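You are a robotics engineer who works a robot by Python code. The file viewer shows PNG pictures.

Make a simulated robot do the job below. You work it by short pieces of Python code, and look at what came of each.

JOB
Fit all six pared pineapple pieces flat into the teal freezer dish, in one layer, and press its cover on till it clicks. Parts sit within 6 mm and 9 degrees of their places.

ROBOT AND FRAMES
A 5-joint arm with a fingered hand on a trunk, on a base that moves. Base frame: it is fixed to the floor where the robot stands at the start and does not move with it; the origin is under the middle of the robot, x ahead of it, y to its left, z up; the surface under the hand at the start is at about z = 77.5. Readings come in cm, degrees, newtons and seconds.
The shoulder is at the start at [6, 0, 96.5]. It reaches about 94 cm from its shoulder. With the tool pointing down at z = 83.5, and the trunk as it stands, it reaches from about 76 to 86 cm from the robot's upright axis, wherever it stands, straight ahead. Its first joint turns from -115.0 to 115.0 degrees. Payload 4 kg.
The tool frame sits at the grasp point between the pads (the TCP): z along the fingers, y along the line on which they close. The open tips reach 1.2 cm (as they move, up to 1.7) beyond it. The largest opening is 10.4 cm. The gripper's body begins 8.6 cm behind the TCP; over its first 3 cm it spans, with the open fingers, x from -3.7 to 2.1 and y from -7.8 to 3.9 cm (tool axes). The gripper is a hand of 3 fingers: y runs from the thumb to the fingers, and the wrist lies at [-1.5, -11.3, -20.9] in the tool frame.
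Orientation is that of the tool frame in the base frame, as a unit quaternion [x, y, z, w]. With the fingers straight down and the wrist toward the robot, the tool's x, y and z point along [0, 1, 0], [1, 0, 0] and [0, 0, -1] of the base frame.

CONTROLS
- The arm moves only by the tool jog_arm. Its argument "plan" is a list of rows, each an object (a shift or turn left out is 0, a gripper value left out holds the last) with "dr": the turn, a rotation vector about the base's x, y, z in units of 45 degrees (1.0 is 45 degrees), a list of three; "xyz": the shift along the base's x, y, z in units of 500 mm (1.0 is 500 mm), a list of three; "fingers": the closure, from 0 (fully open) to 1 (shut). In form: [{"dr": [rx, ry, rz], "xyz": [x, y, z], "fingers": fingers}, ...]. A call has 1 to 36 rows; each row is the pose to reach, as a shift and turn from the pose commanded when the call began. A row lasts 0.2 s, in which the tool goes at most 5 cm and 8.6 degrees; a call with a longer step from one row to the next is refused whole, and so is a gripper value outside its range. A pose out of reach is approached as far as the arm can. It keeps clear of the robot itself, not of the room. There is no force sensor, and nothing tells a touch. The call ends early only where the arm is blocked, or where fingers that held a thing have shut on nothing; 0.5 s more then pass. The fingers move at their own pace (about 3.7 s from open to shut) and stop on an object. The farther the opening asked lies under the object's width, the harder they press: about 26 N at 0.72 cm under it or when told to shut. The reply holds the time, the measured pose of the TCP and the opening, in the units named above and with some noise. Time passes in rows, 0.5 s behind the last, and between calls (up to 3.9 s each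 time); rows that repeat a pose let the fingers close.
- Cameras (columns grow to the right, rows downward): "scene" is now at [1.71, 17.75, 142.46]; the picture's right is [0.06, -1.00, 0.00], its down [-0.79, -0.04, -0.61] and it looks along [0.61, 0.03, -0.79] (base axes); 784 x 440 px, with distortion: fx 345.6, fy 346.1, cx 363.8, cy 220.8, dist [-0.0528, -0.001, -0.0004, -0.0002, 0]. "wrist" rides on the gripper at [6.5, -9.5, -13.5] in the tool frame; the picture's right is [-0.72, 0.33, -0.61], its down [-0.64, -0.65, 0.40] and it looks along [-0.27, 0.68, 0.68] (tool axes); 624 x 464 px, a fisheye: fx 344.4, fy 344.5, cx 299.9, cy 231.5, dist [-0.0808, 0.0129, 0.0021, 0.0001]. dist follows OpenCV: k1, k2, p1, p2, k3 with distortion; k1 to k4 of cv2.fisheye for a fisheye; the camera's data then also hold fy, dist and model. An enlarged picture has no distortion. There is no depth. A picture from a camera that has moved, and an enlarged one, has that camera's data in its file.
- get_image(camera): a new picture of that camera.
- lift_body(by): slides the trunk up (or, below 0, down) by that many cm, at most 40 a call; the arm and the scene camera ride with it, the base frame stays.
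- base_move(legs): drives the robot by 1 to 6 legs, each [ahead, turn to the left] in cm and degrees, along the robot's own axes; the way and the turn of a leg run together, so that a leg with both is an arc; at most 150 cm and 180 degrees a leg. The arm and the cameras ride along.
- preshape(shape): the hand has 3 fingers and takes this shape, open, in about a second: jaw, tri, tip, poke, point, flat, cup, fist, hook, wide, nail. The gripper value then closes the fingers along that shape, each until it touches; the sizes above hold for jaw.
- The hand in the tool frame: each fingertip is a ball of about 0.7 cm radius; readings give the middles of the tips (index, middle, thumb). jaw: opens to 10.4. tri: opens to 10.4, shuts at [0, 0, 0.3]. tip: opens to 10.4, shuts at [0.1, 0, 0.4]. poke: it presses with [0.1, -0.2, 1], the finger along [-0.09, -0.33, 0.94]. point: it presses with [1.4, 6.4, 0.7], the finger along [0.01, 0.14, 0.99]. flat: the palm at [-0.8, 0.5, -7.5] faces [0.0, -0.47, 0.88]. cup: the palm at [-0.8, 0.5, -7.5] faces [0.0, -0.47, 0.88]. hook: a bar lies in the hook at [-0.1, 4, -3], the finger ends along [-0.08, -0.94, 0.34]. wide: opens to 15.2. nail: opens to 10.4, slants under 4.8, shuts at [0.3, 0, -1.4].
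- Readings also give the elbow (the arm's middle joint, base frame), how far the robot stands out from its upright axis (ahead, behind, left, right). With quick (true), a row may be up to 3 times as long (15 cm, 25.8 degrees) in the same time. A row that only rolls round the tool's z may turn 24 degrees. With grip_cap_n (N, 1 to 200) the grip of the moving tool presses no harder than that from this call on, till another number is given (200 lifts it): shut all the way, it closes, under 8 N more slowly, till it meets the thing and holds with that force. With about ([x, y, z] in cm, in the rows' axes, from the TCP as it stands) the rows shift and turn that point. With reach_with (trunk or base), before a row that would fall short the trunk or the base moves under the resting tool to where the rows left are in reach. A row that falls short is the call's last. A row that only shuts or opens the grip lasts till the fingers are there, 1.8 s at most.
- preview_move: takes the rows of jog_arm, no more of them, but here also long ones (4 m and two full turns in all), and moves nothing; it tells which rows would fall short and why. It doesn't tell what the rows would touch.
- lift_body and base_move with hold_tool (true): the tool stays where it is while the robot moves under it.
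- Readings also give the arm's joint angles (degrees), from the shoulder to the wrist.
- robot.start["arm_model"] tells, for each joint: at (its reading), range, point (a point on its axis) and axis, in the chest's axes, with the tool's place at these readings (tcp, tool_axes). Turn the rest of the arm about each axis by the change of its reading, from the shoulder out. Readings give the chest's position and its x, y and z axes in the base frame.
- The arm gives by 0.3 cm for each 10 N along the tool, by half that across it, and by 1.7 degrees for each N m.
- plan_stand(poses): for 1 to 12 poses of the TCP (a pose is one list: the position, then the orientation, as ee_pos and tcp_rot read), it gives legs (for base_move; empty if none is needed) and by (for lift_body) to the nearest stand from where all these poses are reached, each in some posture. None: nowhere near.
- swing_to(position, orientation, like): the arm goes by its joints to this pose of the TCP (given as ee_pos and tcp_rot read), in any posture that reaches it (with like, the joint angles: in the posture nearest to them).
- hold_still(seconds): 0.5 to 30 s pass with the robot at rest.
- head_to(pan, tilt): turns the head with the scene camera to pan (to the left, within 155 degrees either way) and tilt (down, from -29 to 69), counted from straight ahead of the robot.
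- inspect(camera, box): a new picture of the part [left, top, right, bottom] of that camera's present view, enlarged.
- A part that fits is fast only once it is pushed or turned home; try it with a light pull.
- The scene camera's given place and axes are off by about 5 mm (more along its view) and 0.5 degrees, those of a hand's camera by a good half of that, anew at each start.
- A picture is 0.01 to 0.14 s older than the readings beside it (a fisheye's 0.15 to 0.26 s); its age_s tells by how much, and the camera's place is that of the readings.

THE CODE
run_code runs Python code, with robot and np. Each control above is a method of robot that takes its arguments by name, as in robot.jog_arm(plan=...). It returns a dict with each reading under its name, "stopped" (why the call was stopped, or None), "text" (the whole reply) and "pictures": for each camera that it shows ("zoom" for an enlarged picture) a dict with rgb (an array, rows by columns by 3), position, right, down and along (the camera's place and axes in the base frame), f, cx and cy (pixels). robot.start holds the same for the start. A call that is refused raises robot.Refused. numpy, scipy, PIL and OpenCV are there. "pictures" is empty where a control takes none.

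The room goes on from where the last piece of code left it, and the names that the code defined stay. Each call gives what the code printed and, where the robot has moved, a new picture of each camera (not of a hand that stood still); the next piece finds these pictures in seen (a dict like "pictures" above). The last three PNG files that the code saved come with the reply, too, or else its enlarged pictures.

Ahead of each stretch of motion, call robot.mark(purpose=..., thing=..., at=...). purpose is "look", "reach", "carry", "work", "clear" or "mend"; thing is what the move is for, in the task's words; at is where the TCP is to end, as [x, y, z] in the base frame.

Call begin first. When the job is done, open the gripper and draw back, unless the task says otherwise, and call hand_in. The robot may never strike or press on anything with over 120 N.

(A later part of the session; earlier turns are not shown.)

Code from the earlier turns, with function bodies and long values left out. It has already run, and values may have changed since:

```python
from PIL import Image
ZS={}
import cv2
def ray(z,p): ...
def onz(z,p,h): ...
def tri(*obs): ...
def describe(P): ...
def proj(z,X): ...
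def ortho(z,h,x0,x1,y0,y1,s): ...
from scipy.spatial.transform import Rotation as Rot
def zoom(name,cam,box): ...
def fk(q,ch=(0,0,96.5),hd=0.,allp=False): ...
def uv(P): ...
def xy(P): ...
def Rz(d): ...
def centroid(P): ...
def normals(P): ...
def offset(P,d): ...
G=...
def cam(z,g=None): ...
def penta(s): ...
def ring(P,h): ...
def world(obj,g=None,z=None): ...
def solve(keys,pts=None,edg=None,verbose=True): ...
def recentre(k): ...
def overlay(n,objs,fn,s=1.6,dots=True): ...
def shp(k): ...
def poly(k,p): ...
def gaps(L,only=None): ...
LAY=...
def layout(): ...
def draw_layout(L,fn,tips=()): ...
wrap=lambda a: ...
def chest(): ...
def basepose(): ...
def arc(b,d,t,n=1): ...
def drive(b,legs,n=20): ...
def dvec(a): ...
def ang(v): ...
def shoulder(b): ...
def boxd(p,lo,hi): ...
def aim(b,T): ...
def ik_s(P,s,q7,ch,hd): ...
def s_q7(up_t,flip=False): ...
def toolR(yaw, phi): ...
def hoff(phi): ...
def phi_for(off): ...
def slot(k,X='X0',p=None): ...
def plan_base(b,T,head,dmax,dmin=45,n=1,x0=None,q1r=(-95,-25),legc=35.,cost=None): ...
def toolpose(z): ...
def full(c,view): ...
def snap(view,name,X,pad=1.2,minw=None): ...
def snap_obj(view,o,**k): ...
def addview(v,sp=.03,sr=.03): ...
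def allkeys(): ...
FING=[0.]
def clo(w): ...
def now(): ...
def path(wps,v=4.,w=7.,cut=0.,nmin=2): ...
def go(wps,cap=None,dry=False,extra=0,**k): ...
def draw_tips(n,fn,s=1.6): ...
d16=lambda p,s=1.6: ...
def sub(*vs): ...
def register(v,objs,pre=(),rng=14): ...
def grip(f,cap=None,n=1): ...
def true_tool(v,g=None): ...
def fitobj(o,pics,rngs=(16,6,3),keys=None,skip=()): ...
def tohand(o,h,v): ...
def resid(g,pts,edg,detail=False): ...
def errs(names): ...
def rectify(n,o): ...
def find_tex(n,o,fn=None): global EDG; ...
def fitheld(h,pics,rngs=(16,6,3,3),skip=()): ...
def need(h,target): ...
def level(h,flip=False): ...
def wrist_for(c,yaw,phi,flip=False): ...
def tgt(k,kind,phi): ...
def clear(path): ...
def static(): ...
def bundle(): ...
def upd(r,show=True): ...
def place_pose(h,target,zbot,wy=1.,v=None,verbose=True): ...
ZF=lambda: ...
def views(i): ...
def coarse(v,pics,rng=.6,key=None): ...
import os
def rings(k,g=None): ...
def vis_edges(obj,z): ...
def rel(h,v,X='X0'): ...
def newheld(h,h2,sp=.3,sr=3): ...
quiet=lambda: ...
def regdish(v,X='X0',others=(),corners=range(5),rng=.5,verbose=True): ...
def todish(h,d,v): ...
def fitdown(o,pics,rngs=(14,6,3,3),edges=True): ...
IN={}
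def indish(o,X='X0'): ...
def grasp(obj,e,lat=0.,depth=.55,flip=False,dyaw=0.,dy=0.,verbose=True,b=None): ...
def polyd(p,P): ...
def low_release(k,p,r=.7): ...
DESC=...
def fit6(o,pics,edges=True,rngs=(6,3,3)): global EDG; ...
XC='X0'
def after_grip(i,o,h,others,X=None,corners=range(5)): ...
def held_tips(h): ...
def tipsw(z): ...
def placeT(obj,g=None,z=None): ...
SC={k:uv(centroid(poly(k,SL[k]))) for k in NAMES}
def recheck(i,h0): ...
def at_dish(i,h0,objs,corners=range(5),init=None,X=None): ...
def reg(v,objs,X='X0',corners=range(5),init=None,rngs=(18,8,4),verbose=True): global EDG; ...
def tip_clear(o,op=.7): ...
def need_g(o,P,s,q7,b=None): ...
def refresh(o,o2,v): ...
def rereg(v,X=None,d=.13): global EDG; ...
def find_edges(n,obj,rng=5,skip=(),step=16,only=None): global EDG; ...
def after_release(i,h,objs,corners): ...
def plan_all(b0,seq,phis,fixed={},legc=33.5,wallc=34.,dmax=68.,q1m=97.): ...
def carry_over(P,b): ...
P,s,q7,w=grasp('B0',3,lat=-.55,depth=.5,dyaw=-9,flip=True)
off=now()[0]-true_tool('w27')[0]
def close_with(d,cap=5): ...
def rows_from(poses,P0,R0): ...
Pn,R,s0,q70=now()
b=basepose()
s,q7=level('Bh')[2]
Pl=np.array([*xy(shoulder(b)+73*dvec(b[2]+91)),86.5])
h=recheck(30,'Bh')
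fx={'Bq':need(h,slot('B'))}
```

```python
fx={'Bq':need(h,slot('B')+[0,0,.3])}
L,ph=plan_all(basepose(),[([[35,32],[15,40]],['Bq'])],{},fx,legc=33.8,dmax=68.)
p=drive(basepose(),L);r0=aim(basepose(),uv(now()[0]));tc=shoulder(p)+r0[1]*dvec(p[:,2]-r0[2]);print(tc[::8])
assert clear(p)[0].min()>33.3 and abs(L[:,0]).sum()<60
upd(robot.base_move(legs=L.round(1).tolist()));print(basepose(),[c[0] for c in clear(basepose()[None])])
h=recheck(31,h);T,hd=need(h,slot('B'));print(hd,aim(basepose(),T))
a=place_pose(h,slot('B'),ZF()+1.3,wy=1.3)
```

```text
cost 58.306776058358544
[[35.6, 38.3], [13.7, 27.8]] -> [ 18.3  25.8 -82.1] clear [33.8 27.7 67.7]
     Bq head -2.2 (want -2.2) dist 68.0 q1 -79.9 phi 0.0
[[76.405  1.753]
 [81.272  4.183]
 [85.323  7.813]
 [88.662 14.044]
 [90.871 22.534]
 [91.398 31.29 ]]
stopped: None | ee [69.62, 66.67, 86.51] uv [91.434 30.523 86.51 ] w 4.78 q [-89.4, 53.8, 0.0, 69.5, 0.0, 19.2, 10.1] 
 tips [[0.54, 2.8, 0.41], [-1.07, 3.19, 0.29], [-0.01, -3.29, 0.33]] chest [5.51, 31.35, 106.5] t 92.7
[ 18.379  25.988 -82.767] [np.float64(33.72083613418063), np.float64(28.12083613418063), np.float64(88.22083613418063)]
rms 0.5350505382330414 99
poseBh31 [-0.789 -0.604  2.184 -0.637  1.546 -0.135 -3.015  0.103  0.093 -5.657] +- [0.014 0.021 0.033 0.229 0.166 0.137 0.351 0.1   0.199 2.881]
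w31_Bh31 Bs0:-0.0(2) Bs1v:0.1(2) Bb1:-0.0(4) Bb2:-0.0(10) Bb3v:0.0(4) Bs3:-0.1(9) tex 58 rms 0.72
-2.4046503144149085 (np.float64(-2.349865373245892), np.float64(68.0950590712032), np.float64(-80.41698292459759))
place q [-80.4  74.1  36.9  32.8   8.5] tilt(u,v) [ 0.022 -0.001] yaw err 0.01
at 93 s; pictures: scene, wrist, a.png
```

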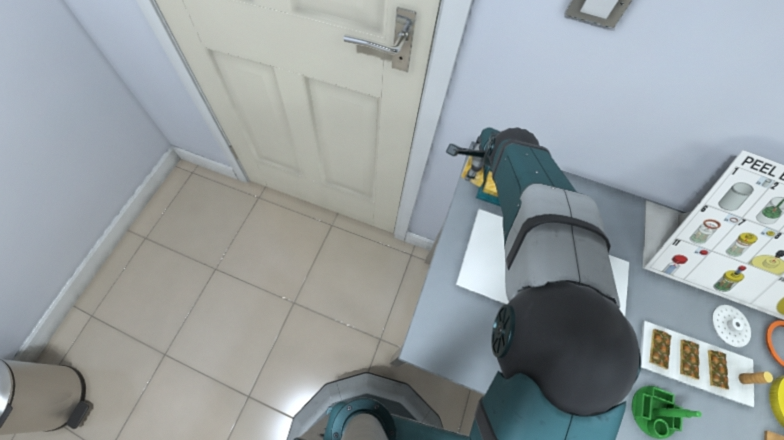

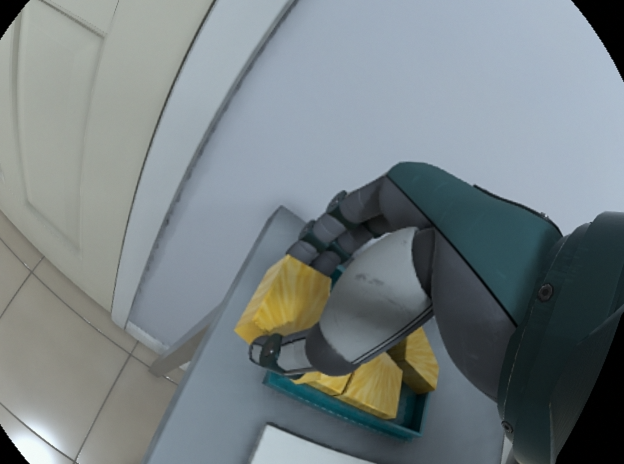

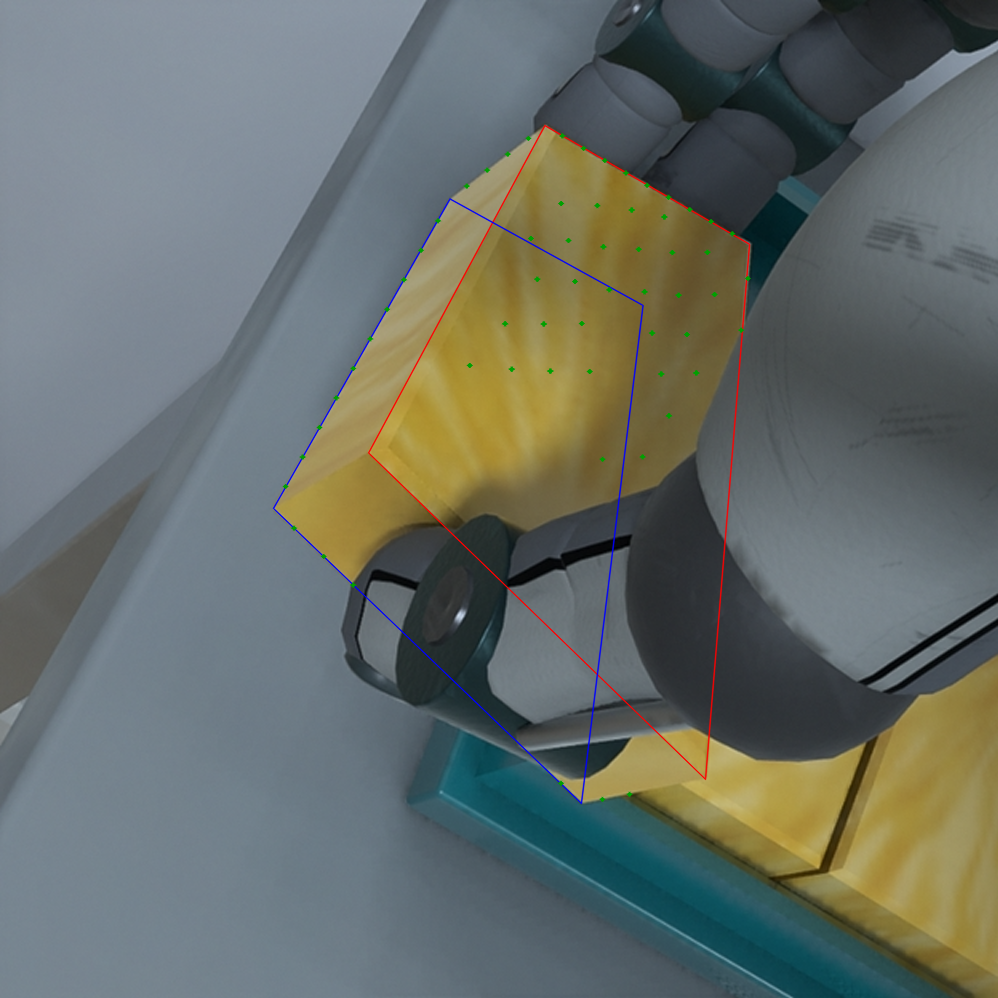

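```python
a=place_pose(h,slot('B',p=LAY['B']+[-.5,1.2,0]),ZF()+4.0,wy=1.3);b=place_pose(h,slot('B',p=LAY['B']+[.1,.15,0]),ZF()+3.3,wy=1.3)
go([(*a,1),(*b,1)],v=2.6,cut=.5,extra=3)
def at_dish(i,h0,objs,corners=range(5),init=None):
    X=XC;h=recheck(i,h0);v='w%d'%i;n=reg(v,objs,X=X,corners=corners,init=init,verbose=False);rereg(v);q=rel(h,v,X);print(gaps({**IN,h[0]:q},h[0]));overlay(n,[X,h]+[o for o in objs if o[1]=='d'],'b.png',1.8);return h
h=at_dish(32,h,['Fd','Ed'],corners=(0,3,4))
```

```text
place q [-81.2  69.6  41.3  32.9   9.2] tilt(u,v) [ 0.482 -0.012] yaw err 0.19
place q [-80.5  72.5  36.7  34.5   8.6] tilt(u,v) [ 0.082 -0.003] yaw err 0.03
10 rows; q end [-80.5  72.5   0.   36.7   0.   34.5   8.6] q6 max 35 every row is in reach
stopped: None | ee [81.13, 59.15, 83.8] uv [98.626 18.805 83.8  ] w 4.78 q [-80.5, 72.3, 0.0, 37.3, 0.0, 33.8, 8.5] 
 tips [[0.54, 2.8, 0.41], [-1.07, 3.19, 0.29], [-0.01, -3.29, 0.33]] chest [5.51, 31.35, 106.5] t 94.8
 aimed [81.071 59.264 84.111] model now [81.127 59.279 84.056]
rms 0.48654671557049395 96
poseBh32 [-0.787 -0.598  2.192 -0.546  1.696 -0.188 -2.845  0.1    0.099 -0.763] +- [0.014 0.024 0.035 0.227 0.189 0.193 0.353 0.1   0.2   4.498]
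w32_Bh32 Bs0:-0.5(2) Bb1:0.0(3) Bb2:-0.0(10) Bb3v:0.3(4) Bs3:0.0(9) tex 58 rms 0.66
rms 0.4093498756176333 454
vieww32 [ 0.01   0.129 -0.126 -0.001  0.094 -0.107] +- [0.009 0.005 0.005 0.011 0.027 0.006]
inliers 151 [ 0.01   0.129 -0.126 -0.001  0.094 -0.107]
w32_c0 Xo0:0.4(7) Xf0:-0.3(6) Xi0:0.2(7) Xo4:-0.2(11) Xc0:0.3(4) Xc4:-0.2(10) Xi4:-0.0(10) 
w32_c3 Xo2:0.1(15) Xf2:-0.2(13) Xi2:0.1(13) Xo3:0.0(10) Xc2:0.1(14) Xc3:-0.1(10) Xi3:-0.1(9) 
w32_c4 Xo3:-0.1(6) Xo4:0.1(7) 
w32_Ed Es0:-0.3(10) tex 116 rms 0.35
w32_Fd Fs0:-1.6(6) Fs1:-0.1(10) tex 154 rms 0.34
held: off place [0.055 0.082] yaw 0.13 height 2.89 lean(u,v) [-0.04  -0.184]
{'Bw0': array([0.014, 0.01 ]), 'AB': array([0.201, 0.236]), 'BF': array([0.174, 0.181])}
at 95 s; pictures: scene, wrist, a.png, b.png
```

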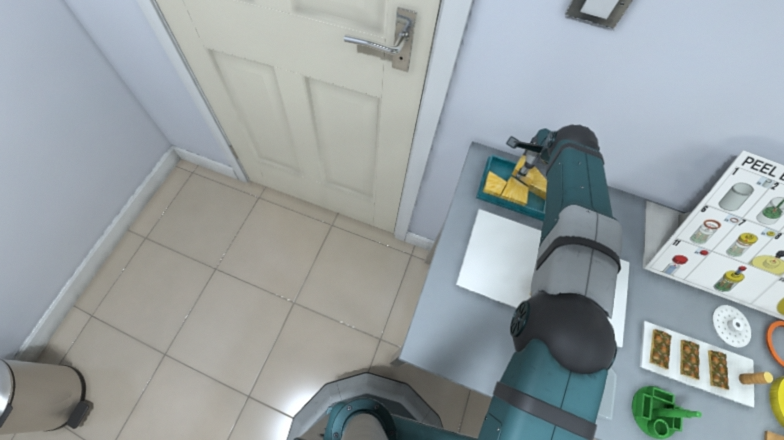

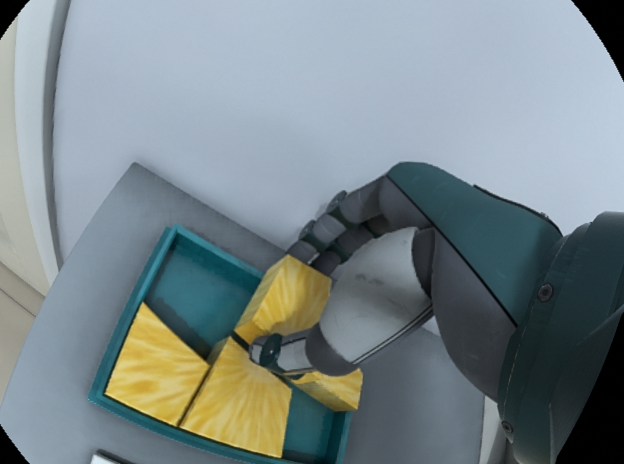

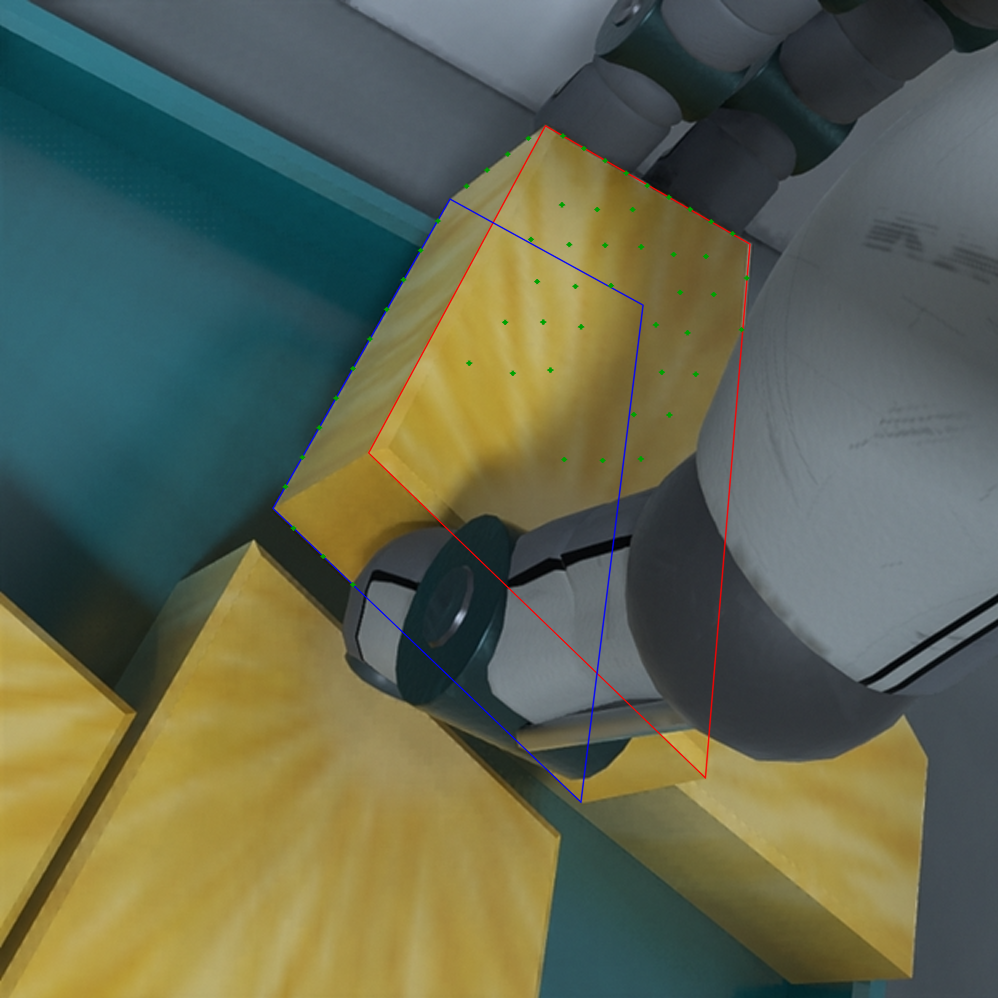

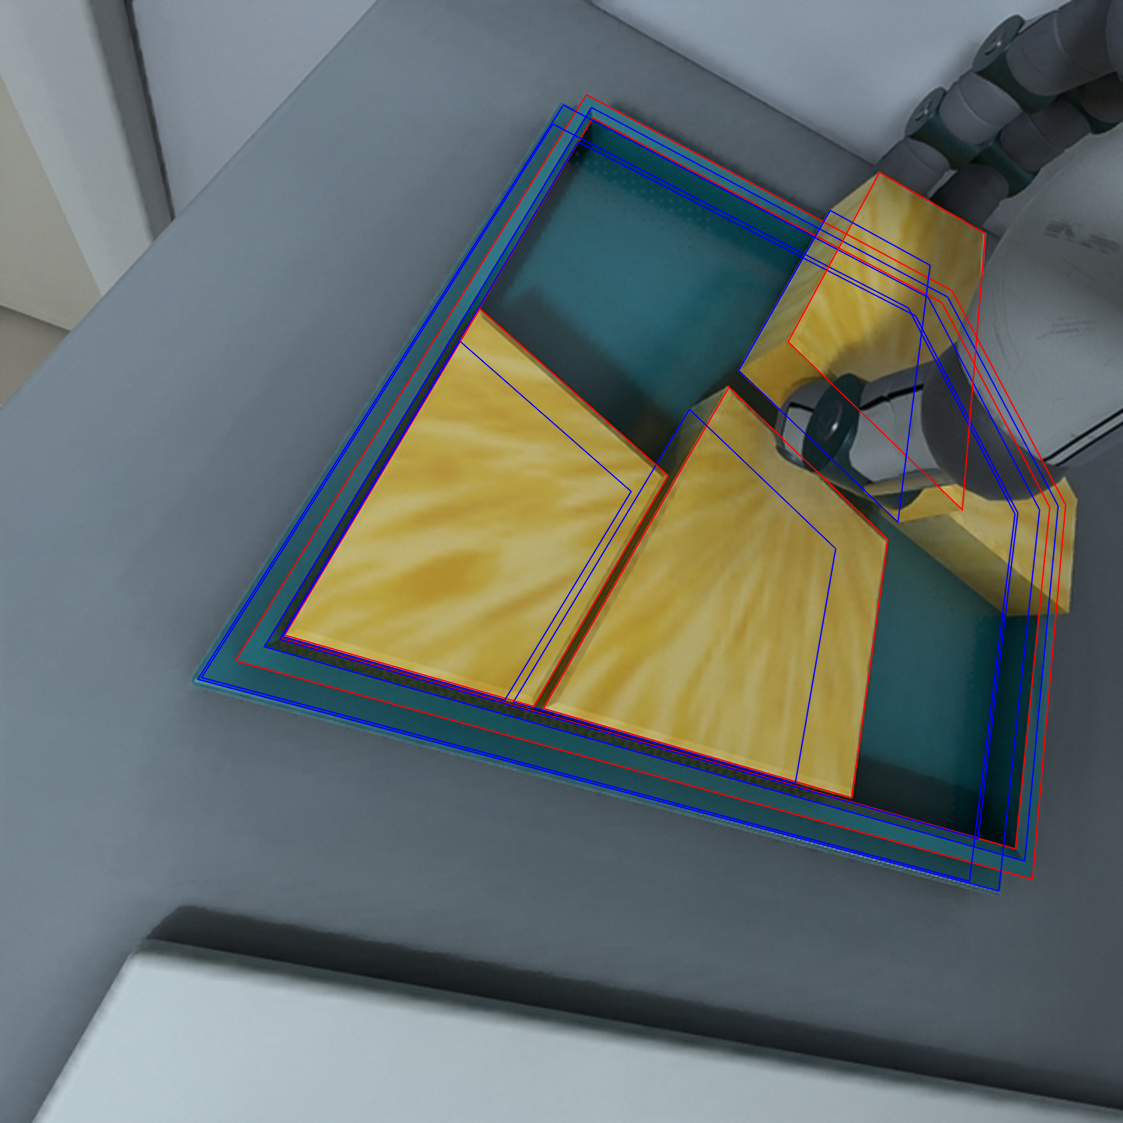

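```python
b=place_pose(h,slot('B',p=LAY['B']+[-.01,.0,0]),ZF()+1.8,wy=1.3,v='w32')
go([(*b,1)],v=.5,extra=3)
h=at_dish(33,h,['Fd','Ed'],corners=(0,3,4),init='w32');held_tips(h);os.remove('b.png')
```

```text
place q [-80.4  73.2  37.4  32.9   8.5] tilt(u,v) [ 0.185 -0.007] yaw err 0.07
7 rows; q end [-80.4  73.2   0.   37.4   0.   32.9   8.5] q6 max 34 every row is in reach
stopped: None | ee [81.16, 59.1, 82.9] uv [98.632 18.747 82.9  ] w 4.78 q [-80.5, 73.3, 0.0, 37.0, 0.0, 33.2, 8.5] 
 tips [[0.54, 2.8, 0.41], [-1.07, 3.19, 0.29], [-0.01, -3.29, 0.33]] chest [5.51, 31.35, 106.5] t 96.3
 aimed [81.106 59.177 82.962] model now [81.101 59.268 83.028]
rms 0.5140990701857238 93
poseBh33 [-0.787 -0.577  2.2   -0.81   1.701 -0.301 -3.248  0.101  0.095  0.355] +- [0.016 0.051 0.04  0.675 0.191 0.272 0.97  0.1   0.2   4.639]
w33_Bh33 Bs0:-0.5(2) Bb2:-0.1(10) Bb3v:0.3(4) Bs3:-0.2(9) tex 58 rms 0.69
rms 0.4037772458758576 447
vieww33 [-0.027 -0.016 -0.095  0.086  0.133 -0.127] +- [0.008 0.004 0.005 0.011 0.026 0.006]
inliers 155 [-0.027 -0.016 -0.095  0.086  0.133 -0.127]
w33_c0 Xo0:0.5(7) Xf0:-0.4(7) Xi0:0.2(7) Xo4:-0.2(11) Xc0:0.4(3) Xc4:-0.2(10) Xi4:-0.1(9) 
w33_c3 Xo2:0.0(16) Xf2:-0.0(12) Xi2:-0.0(14) Xo3:0.1(11) Xc2:0.1(15) Xc3:-0.2(10) Xi3:-0.1(10) 
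w33_c4 Xo3:-0.2(6) Xo4:0.6(7) 
w33_Ed Es0:-0.4(10) tex 116 rms 0.45
w33_Fd Fs1:-0.1(10) tex 150 rms 0.37
held: off place [0.082 0.041] yaw 0.22 height 1.92 lean(u,v) [-0.377 -0.131]
{'Bw0': array([-0.011, -0.02 ]), 'AB': array([0.162, 0.188]), 'BF': array([0.211, 0.225])}
tips under top [0.634 0.785 0.481] lowest release 1.19 s,q7 [143.958   8.168]
at 96 s; pictures: scene, wrist, a.png
```

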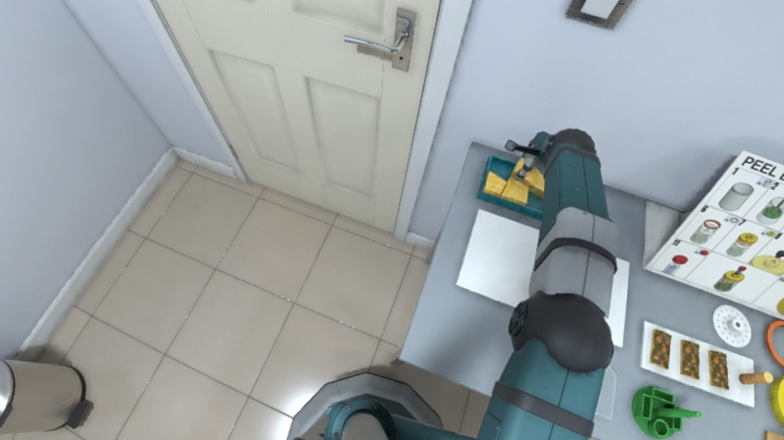

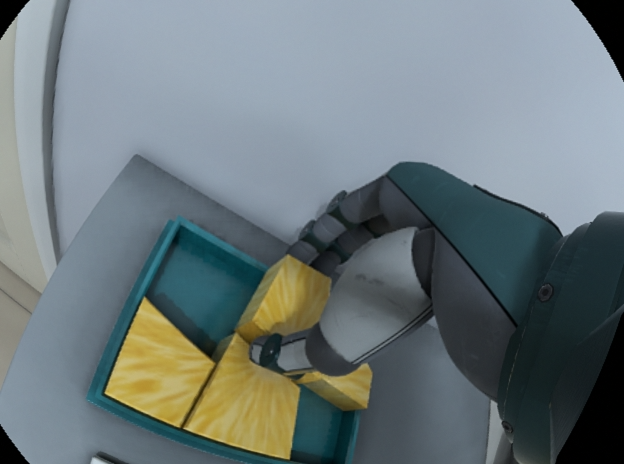

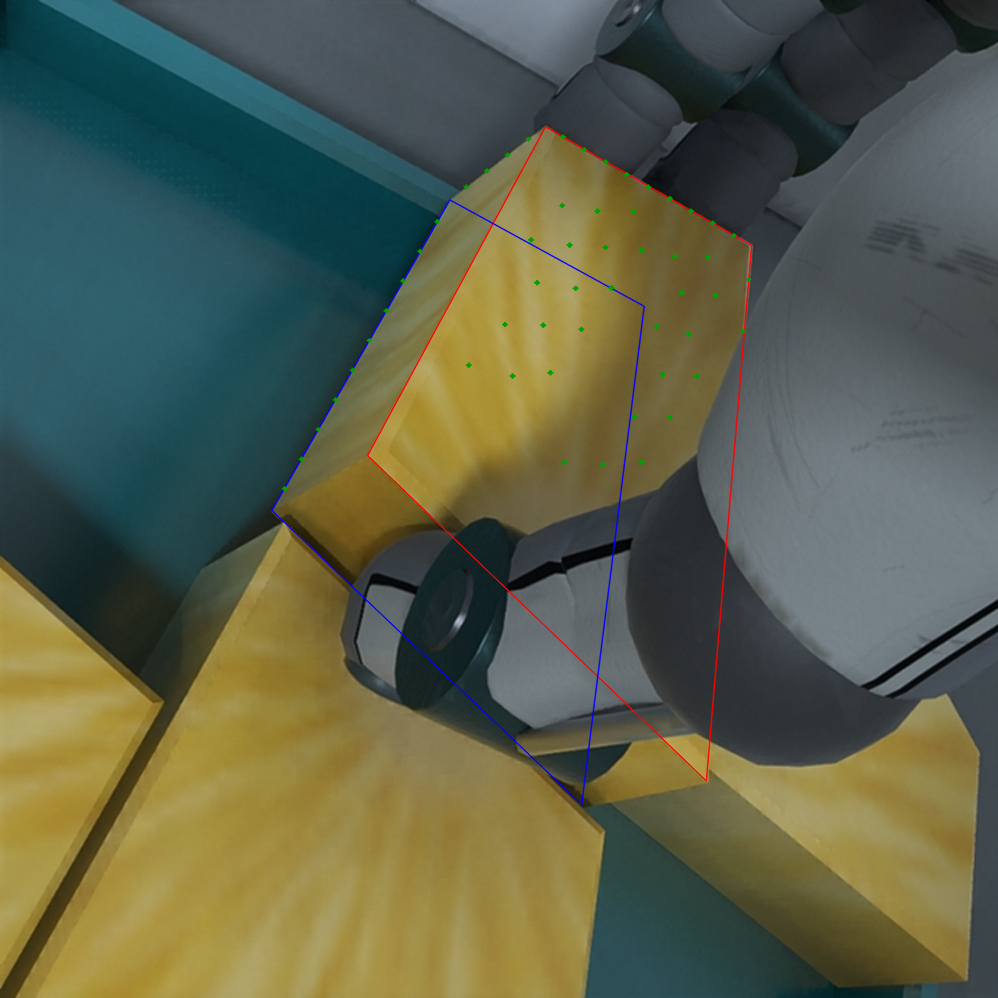

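```python
b=place_pose('Bh32',slot('B',p=LAY['B']+[-.05,-.02,0]),ZF()+1.27,wy=1.3,v='w33')
go([(*b,1)],v=.4,extra=3)
h=at_dish(34,h,['Fd','Ed'],corners=(0,3,4),init='w33');os.remove('b.png')
```

```text
place q [-80.4  73.7  37.3  32.6   8.5] tilt(u,v) [ 0.18  -0.007] yaw err 0.07
7 rows; q end [-80.4  73.7   0.   37.3   0.   32.6   8.5] q6 max 33 every row is in reach
stopped: None | ee [80.91, 58.95, 82.31] uv [98.342 18.718 82.31 ] w 4.78 q [-80.5, 73.4, 0.0, 37.9, 0.0, 32.3, 8.4] 
 tips [[0.54, 2.8, 0.41], [-1.07, 3.19, 0.29], [-0.01, -3.29, 0.33]] chest [5.51, 31.35, 106.5] t 97.8
 aimed [81.032 59.164 82.372] model now [80.931 59.189 82.346]
rms 0.5120341709970749 93
poseBh34 [-0.786 -0.576  2.199 -0.777  1.711 -0.271 -3.249  0.102  0.093 -0.252] +- [0.016 0.051 0.04  0.678 0.191 0.273 0.976 0.1   0.2   4.572]
w34_Bh34 Bs0:-0.5(2) Bb2:-0.1(10) Bb3v:0.3(4) Bs3:-0.1(9) tex 58 rms 0.69
rms 0.3492690079657435 440
vieww34 [-0.048 -0.088 -0.036  0.029  0.052  0.057] +- [0.008 0.004 0.005 0.01  0.026 0.006]
inliers 155 [-0.048 -0.088 -0.036  0.029  0.052  0.057]
w34_c0 Xo0:0.3(7) Xf0:-0.3(7) Xi0:0.2(7) Xo4:-0.1(11) Xc0:0.2(4) Xc4:-0.1(10) Xi4:0.1(9) 
w34_c3 Xo2:0.2(15) Xf2:-0.4(13) Xi2:0.0(14) Xo3:0.1(11) Xc2:0.2(14) Xc3:-0.1(10) Xi3:-0.0(10) 
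w34_c4 Xo3:-0.4(6) Xo4:-0.0(7) 
w34_Ed Es0:-0.2(10) tex 116 rms 0.30
w34_Fd Fs1:-0.4(10) tex 144 rms 0.38
held: off place [-0.059 -0.037] yaw 0.17 height 1.34 lean(u,v) [-0.341 -0.156]
{'Bw0': array([0.129, 0.123]), 'AB': array([0.095, 0.127]), 'BF': array([0.105, 0.115])}
at 98 s; pictures: scene, wrist, a.png
```

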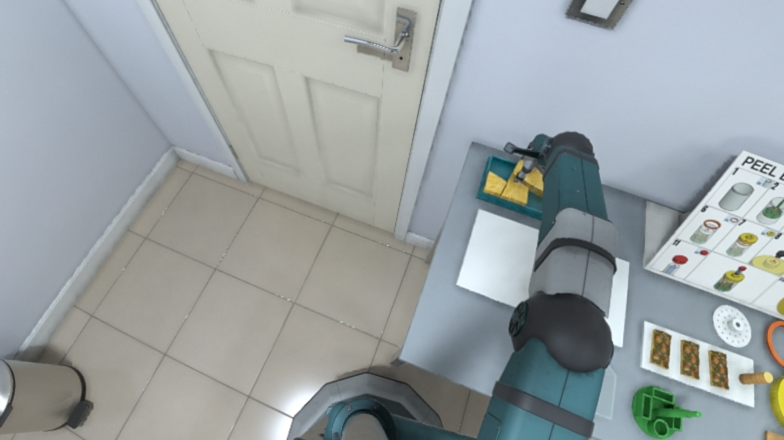

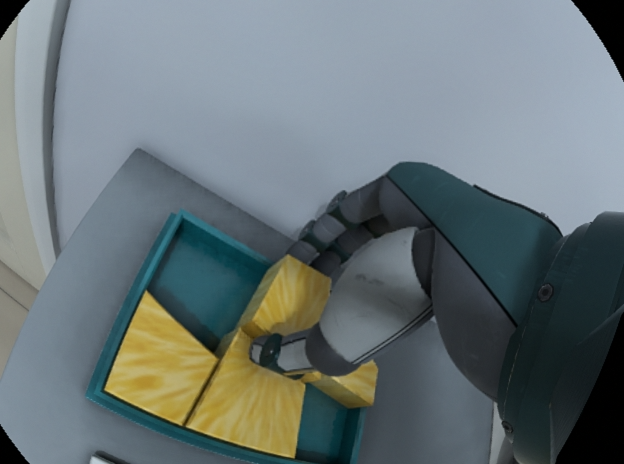

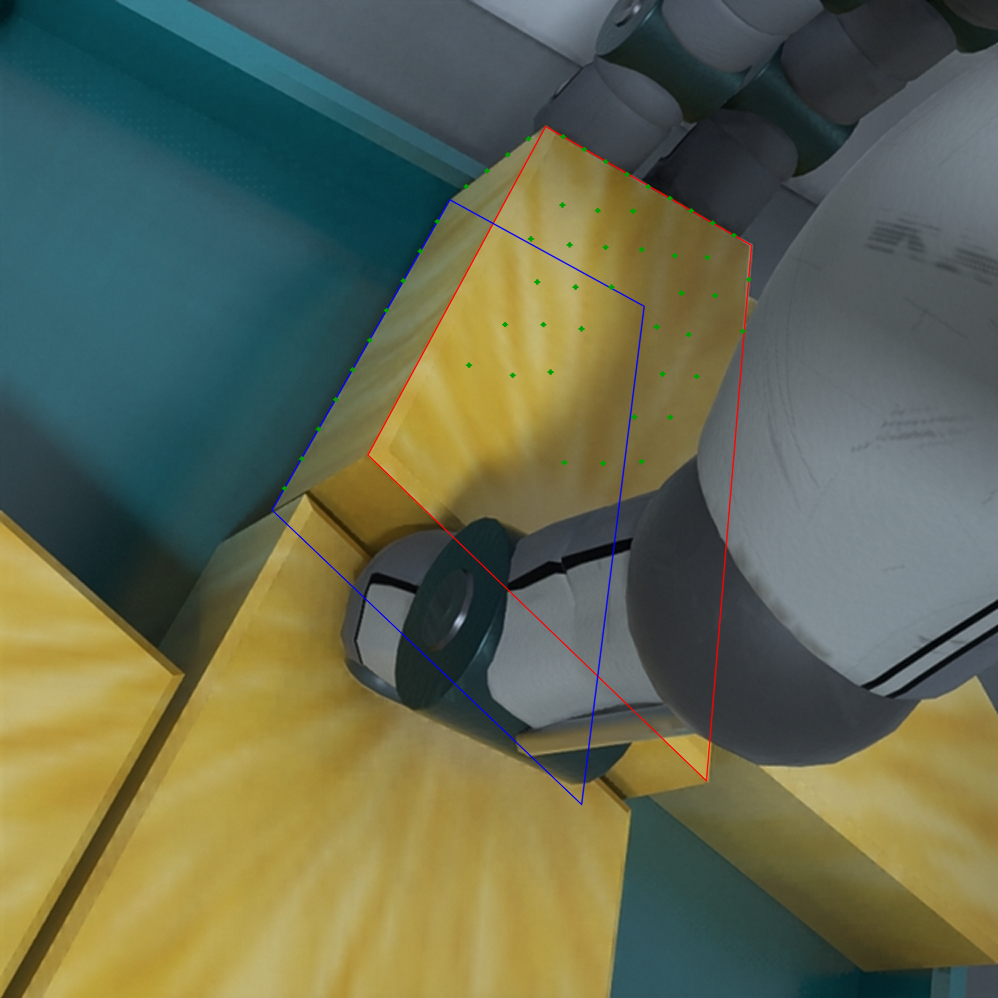

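```python
robot.mark(purpose='clear',thing=DESC['B'],at=(now()[0]+[0,0,4]).round(1).tolist())
grip(clo(6.2),n=3)
after_release(35,h,['Fd','Ed'],(0,3,4))
```

```text
stopped: None | ee [80.91, 58.94, 82.31] uv [98.338 18.709 82.31 ] w 6.19 q [-80.5, 73.3, 0.0, 37.9, 0.0, 32.2, 8.4] 
 tips [[0.64, 3.77, 0.41], [-1.07, 3.81, 0.38], [-0.03, -3.98, 0.34]] chest [5.5, 31.35, 106.5] t 99.2
rms 0.35638965483898266 424
vieww35 [-0.046 -0.09  -0.036  0.022  0.035  0.055] +- [0.008 0.004 0.005 0.01  0.026 0.006]
inliers 153 [-0.046 -0.09  -0.036  0.022  0.035  0.055]
w35_c0 Xo0:0.3(7) Xf0:-0.3(7) Xi0:0.1(7) Xo4:-0.1(11) Xc0:0.2(4) Xc4:-0.1(10) Xi4:0.1(9) 
w35_c3 Xo2:0.2(15) Xf2:-0.5(12) Xi2:0.1(13) Xo3:0.1(11) Xc2:0.2(14) Xc3:-0.1(10) Xi3:-0.0(10) 
w35_c4 Xo3:-0.6(6) Xo4:-0.0(7) 
w35_Ed Es0:-0.2(10) tex 116 rms 0.30
w35_Fd Fs1:-0.2(10) tex 129 rms 0.42
rms 0.8719637991270006 89
poseBd [  80.431   58.666 -128.14 ] +- [0.003 0.003 0.121]
w35_Bd Bs1v:2.4(4) Bs3:-0.8(9) tex 76 rms 0.91
rms 0.6073769727454035 102
poseBs [  80.35    58.668   78.745   -0.52    -0.848 -128.312] +- [0.018 0.011 0.019 0.228 0.185 0.114]
w35_Bd Bs1v:2.4(4) Bs3:-0.8(9) Bs1v:0.4(4) Bb3v:0.3(3) Bs3:-0.0(9) tex 156 rms 0.86
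bottom over floor [0.108 0.216 0.198 0.114]
Bs off place [-0.074  0.405] yaw 1.56 {'Bw0': array([0.181, 0.1  ]), 'AB': array([0.612, 0.489]), 'BF': array([-0.088,  0.04 ])}
Bd off place [-0.002  0.368] yaw 1.73 {'Bw0': array([0.114, 0.023]), 'AB': array([0.578, 0.435]), 'BF': array([-0.013,  0.13 ])}
at 99 s; pictures: scene, wrist, a.png
```

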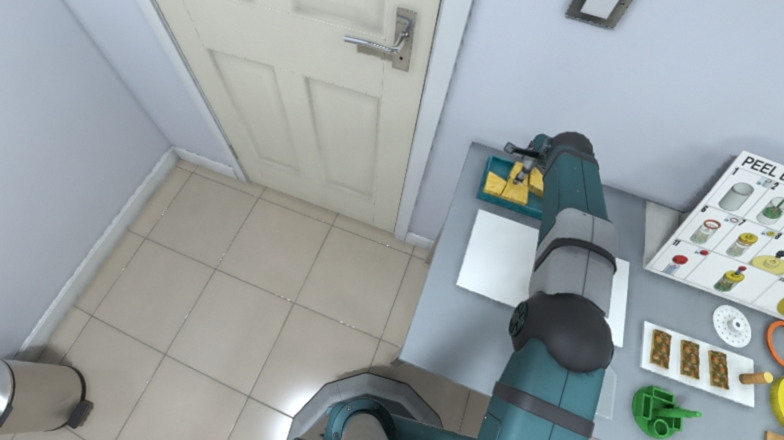

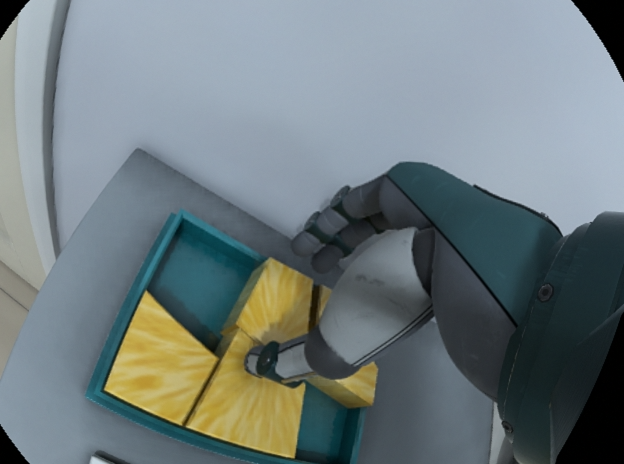

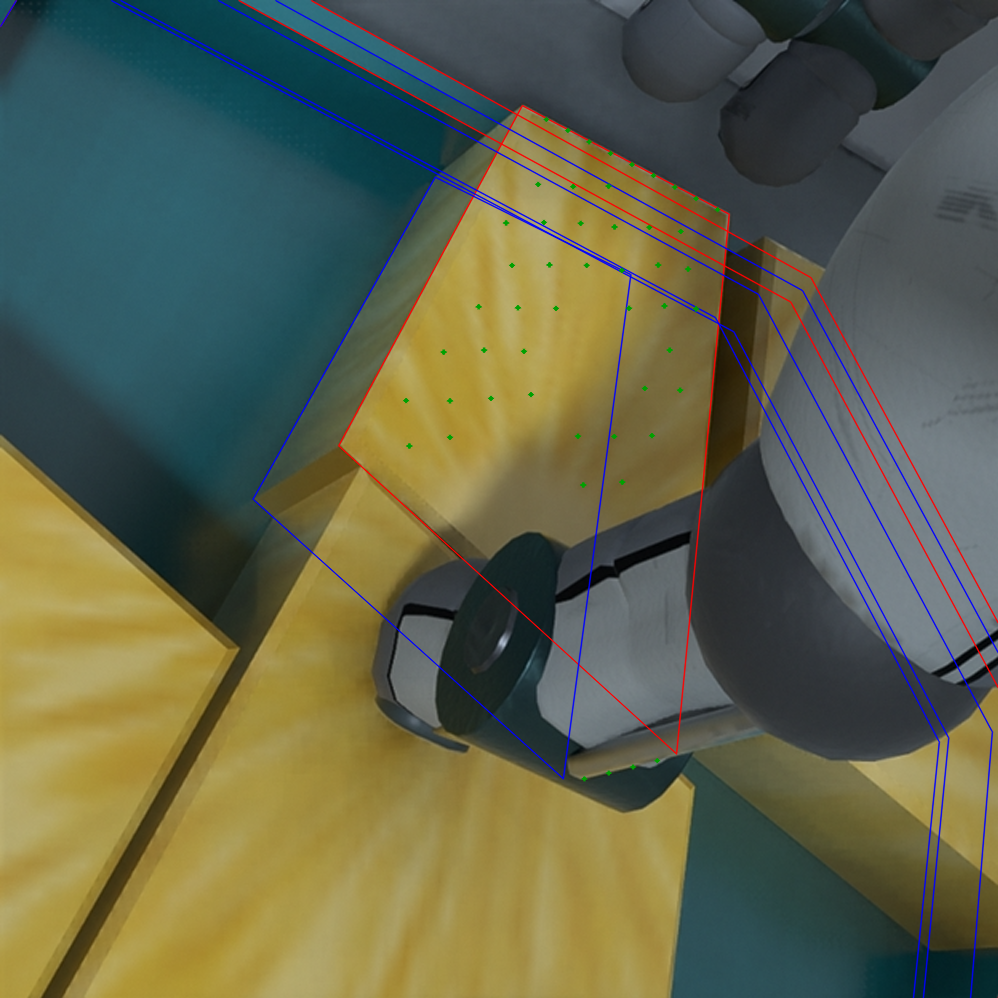

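```python
upd(robot.hold_still(seconds=.5))
views(36);reg('w36',['Fd','Ed'],corners=(0,3,4),init='w35',verbose=False);m=snap_obj('w36','Bd',pad=1.15)
fitdown('Bd',[m],rngs=(6,3,3),edges=False);fit6('Bd',[m],edges=False);indish('Bd');fit6('Fd',['w36_Fd']);indish('Fd');overlay(m,['Bd','Fd','Ad'],'a.png',dots=False)
im=ZS[m]['rgb'];Image.fromarray(cv2.resize((255*(im/255)**.7).astype(np.uint8),None,fx=1.6,fy=1.6,interpolation=cv2.INTER_CUBIC)).save('b.png')
print(poly('B',IN['B']),poly('E',IN['E']))
```

```text
stopped: None | ee [80.91, 58.94, 82.31] uv [98.338 18.709 82.31 ] w 6.19 q [-80.5, 73.3, 0.0, 37.9, 0.0, 32.2, 8.4] 
 tips [[0.64, 3.77, 0.41], [-1.07, 3.81, 0.38], [-0.03, -3.98, 0.34]] chest [5.5, 31.35, 106.5] t 99.7
rms 0.3650122815520637 424
vieww36 [-0.047 -0.09  -0.039  0.02   0.038  0.055] +- [0.008 0.004 0.005 0.01  0.026 0.006]
rms 0.7932423039935295 81
poseBd [  80.444   58.664 -128.034] +- [0.003 0.003 0.096]
w36_Bd  tex 81 rms 1.04
rms 0.7165244527222696 86
poseBs [  80.444   58.641   78.646    0.      -0.596 -128.292] +- [0.033 0.016 0.036 0.296 0.288 0.135]
w36_Bd  tex 161 rms 1.00
bottom over floor [0.045 0.107 0.072 0.031]
Bs off place [-0.001  0.34 ] yaw 1.58 {'Bw0': array([0.108, 0.026]), 'AB': array([0.541, 0.416]), 'BF': array([0.001, 0.13 ])}
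Bd off place [0.009 0.36 ] yaw 1.84 {'Bw0': array([0.105, 0.009]), 'AB': array([0.575, 0.42 ]), 'BF': array([-0.002,  0.15 ])}
rms 0.43596100960856726 142
poseFs [ 75.521  56.249  78.715  -0.254   0.177 -76.333] +- [0.015 0.017 0.027 0.21  0.212 0.067]
w36_Fd Fs1:-0.2(10) Fs1:-0.1(10) tex 254 rms 0.46
bottom over floor [0.131 0.119 0.134 0.158]
Fs off place [-0.04   0.033] yaw 0.04 {'Fw3': array([0.028, 0.023]), 'BF': array([0.027, 0.175]), 'EF': array([0.132, 0.14 ])}
Fd off place [-0.012 -0.004] yaw -0.06 {'Fw3': array([0.051, 0.056]), 'BF': array([-0.016,  0.14 ]), 'EF': array([0.159, 0.177])}
[[ 5.514 -1.184]
 [-0.82  -1.967]
 [ 0.642  2.63 ]
 [ 5.418  1.918]] [[-0.001  7.508]
 [-1.494  2.883]
 [-5.476  3.601]
 [-5.48   7.509]]
at 100 s; pictures: scene, wrist, a.png, b.png
```

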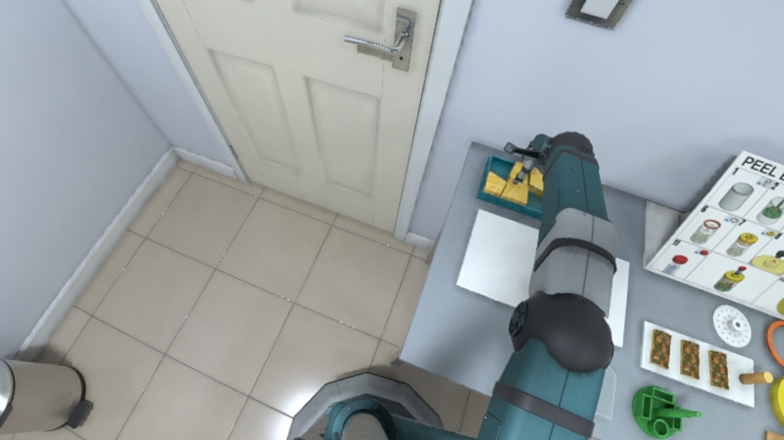

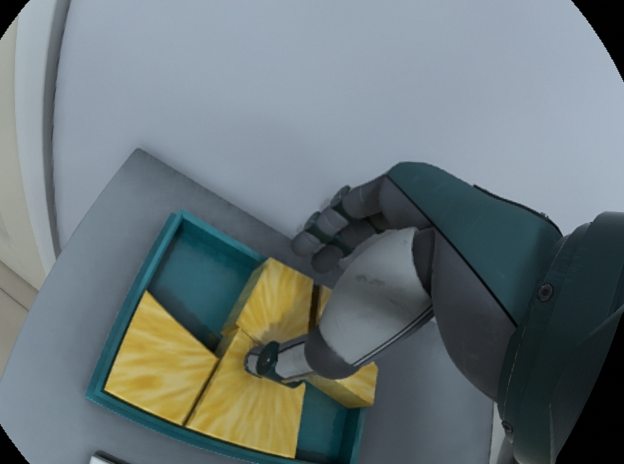

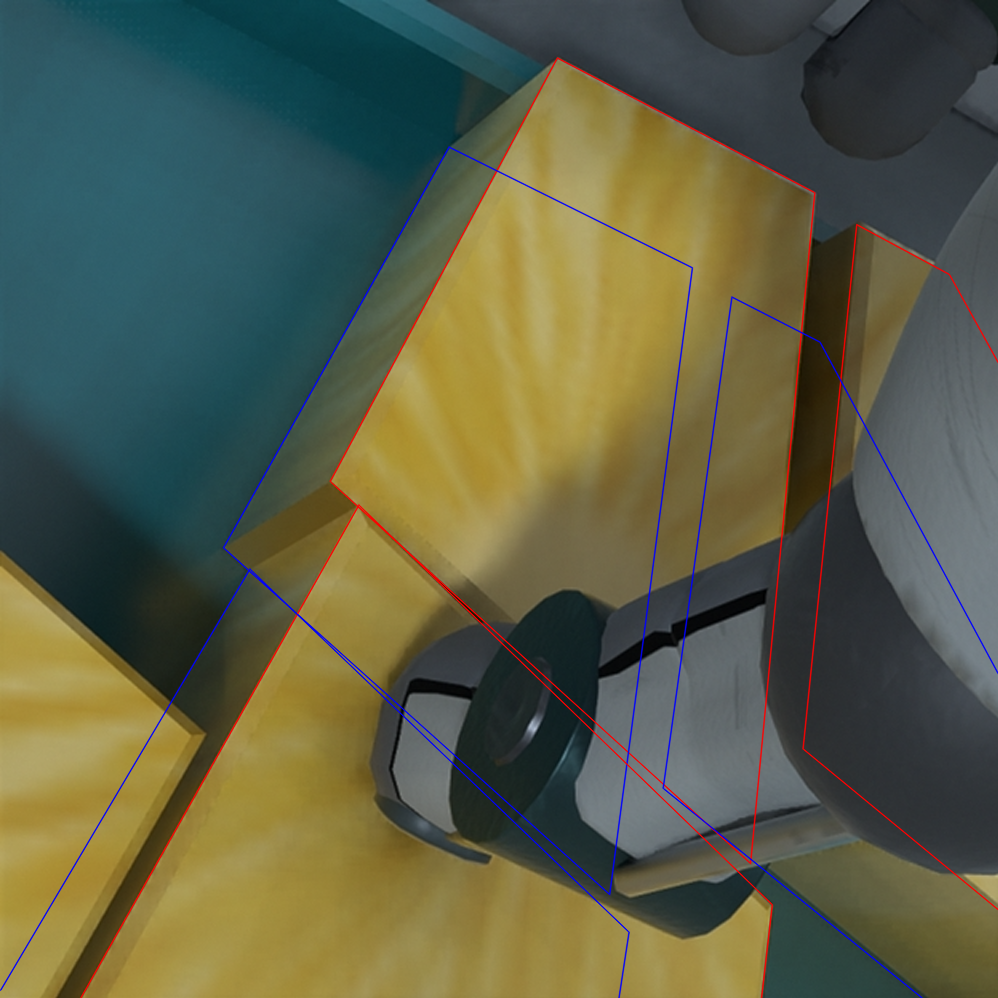

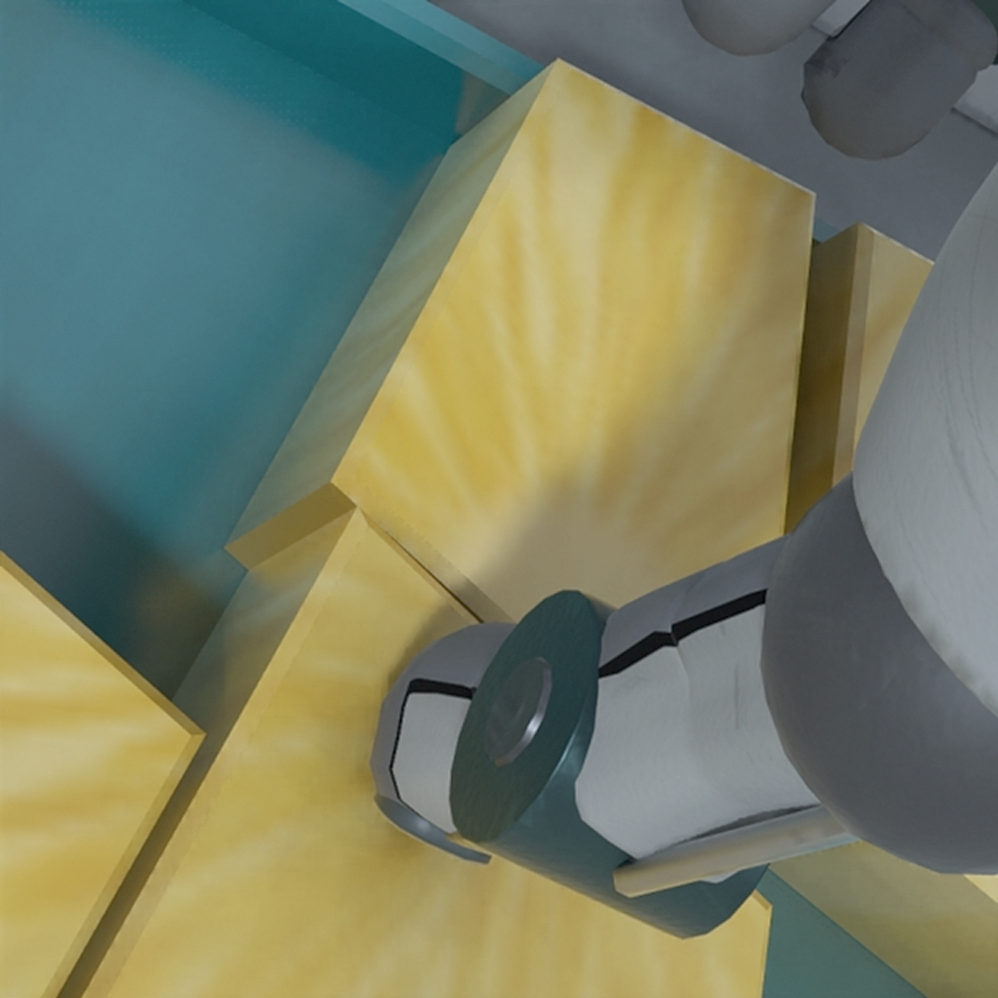

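```python
def dishpt(u,v,h): x=G['pose'+XC];return np.array([*(x[:2]+Rz(x[2])[:2,:2]@[u,v]),ZF()+h])
def tip_at(X,tip,s=143.,q7=0.,v=None):
    ch,hd=chest();off=now()[0]-true_tool(v)[0];P=X+off
    for i in range(3): P=X+off-fk(ik_s(P,s,q7,ch,hd),ch,hd)[1]@tip
    return P,s,q7
Pn,R,s0,q70=now();mt=np.array([-1.1,1.1,.4]);f=clo(.8)
a=tip_at(dishpt(2.9,3.7,4.2),mt,q7=3,v='w36');b=tip_at(dishpt(2.9,3.6,1.85),mt,q7=3,v='w36');c=tip_at(dishpt(2.8,2.58,1.85),mt,q7=3,v='w36')
robot.mark(purpose='mend',thing=DESC['B'],at=c[0].round(1).tolist())
go([(Pn+[0,0,1.],s0,q70,FING[0]+.03),(*a,f),(*b,f),(*c,f)],v=.5,cut=.6,extra=3)
views(37);reg('w37',['Fd','Ed'],corners=(0,3,4),init='w36',verbose=False);rereg('w37');m=snap_obj('w37','Bd',pad=1.6);overlay(m,['Bd','Fd','Ad'],'a.png',dots=False);draw_tips(m,'a.png')
x=G['poseX0'];print((tipsw(ZS['w37'])-[*x[:2],ZF()])@Rz(x[2]))
register('s37',['Ed']);m=snap_obj('s37','X0');overlay(m,['Bd','Fd','Ad'],'b.png',dots=False)
```

```text
23 rows; q end [-83.1  71.    0.   44.6   0.   27.4   3. ] q6 max 33 every row is in reach
stopped: None | ee [78.67, 61.44, 80.9] uv [97.381 21.927 80.9  ] w 0.76 q [-83.0, 71.3, 0.0, 44.1, 0.0, 28.0, 3.1] 
 tips [[0.6, 1.21, 0.4], [-1.08, 1.09, 0.41], [-0.02, -1.26, 0.25]] chest [5.5, 31.35, 106.5] t 104.4
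 aimed [78.592 61.689 81.2  ] model now [78.584 61.564 81.074]
rms 0.4340089206199062 487
vieww37 [-0.082 -0.045 -0.097  0.055  0.005 -0.004] +- [0.005 0.003 0.005 0.007 0.021 0.006]
inliers 160 [-0.082 -0.045 -0.097  0.055  0.005 -0.004]
w37_c0 Xo0:0.1(7) Xf0:-0.2(7) Xi0:0.2(7) Xo4:-0.1(11) Xc0:0.1(7) Xc4:0.1(10) Xi4:0.2(9) 
w37_c3 Xo2:0.2(16) Xf2:-0.4(12) Xi2:0.2(13) Xo3:0.1(12) Xc2:-0.0(14) Xc3:-0.1(12) Xi3:-0.1(10) 
w37_c4 Xo3:-1.0(7) Xo4:-0.0(8) 
w37_Ed Es0:-0.8(10) Eb2:-0.5(6) Eb0v:-0.1(2) tex 116 rms 0.33
w37_Fd Fs0:-0.1(2) Fs1:0.0(9) Fs2v:1.1(3) Fb2:0.2(7) tex 164 rms 0.36
[[2.941 4.241 1.88 ]
 [2.748 2.569 1.817]
 [0.447 3.723 2.029]]
rms 0.10660875776170642 16
views37 [-0.015 -0.002 -0.012 -0.001  0.013 -0.001] +- [0.101 0.12  0.108 0.079 0.056 0.079]
at 104 s; pictures: scene, wrist, a.png, b.png
```

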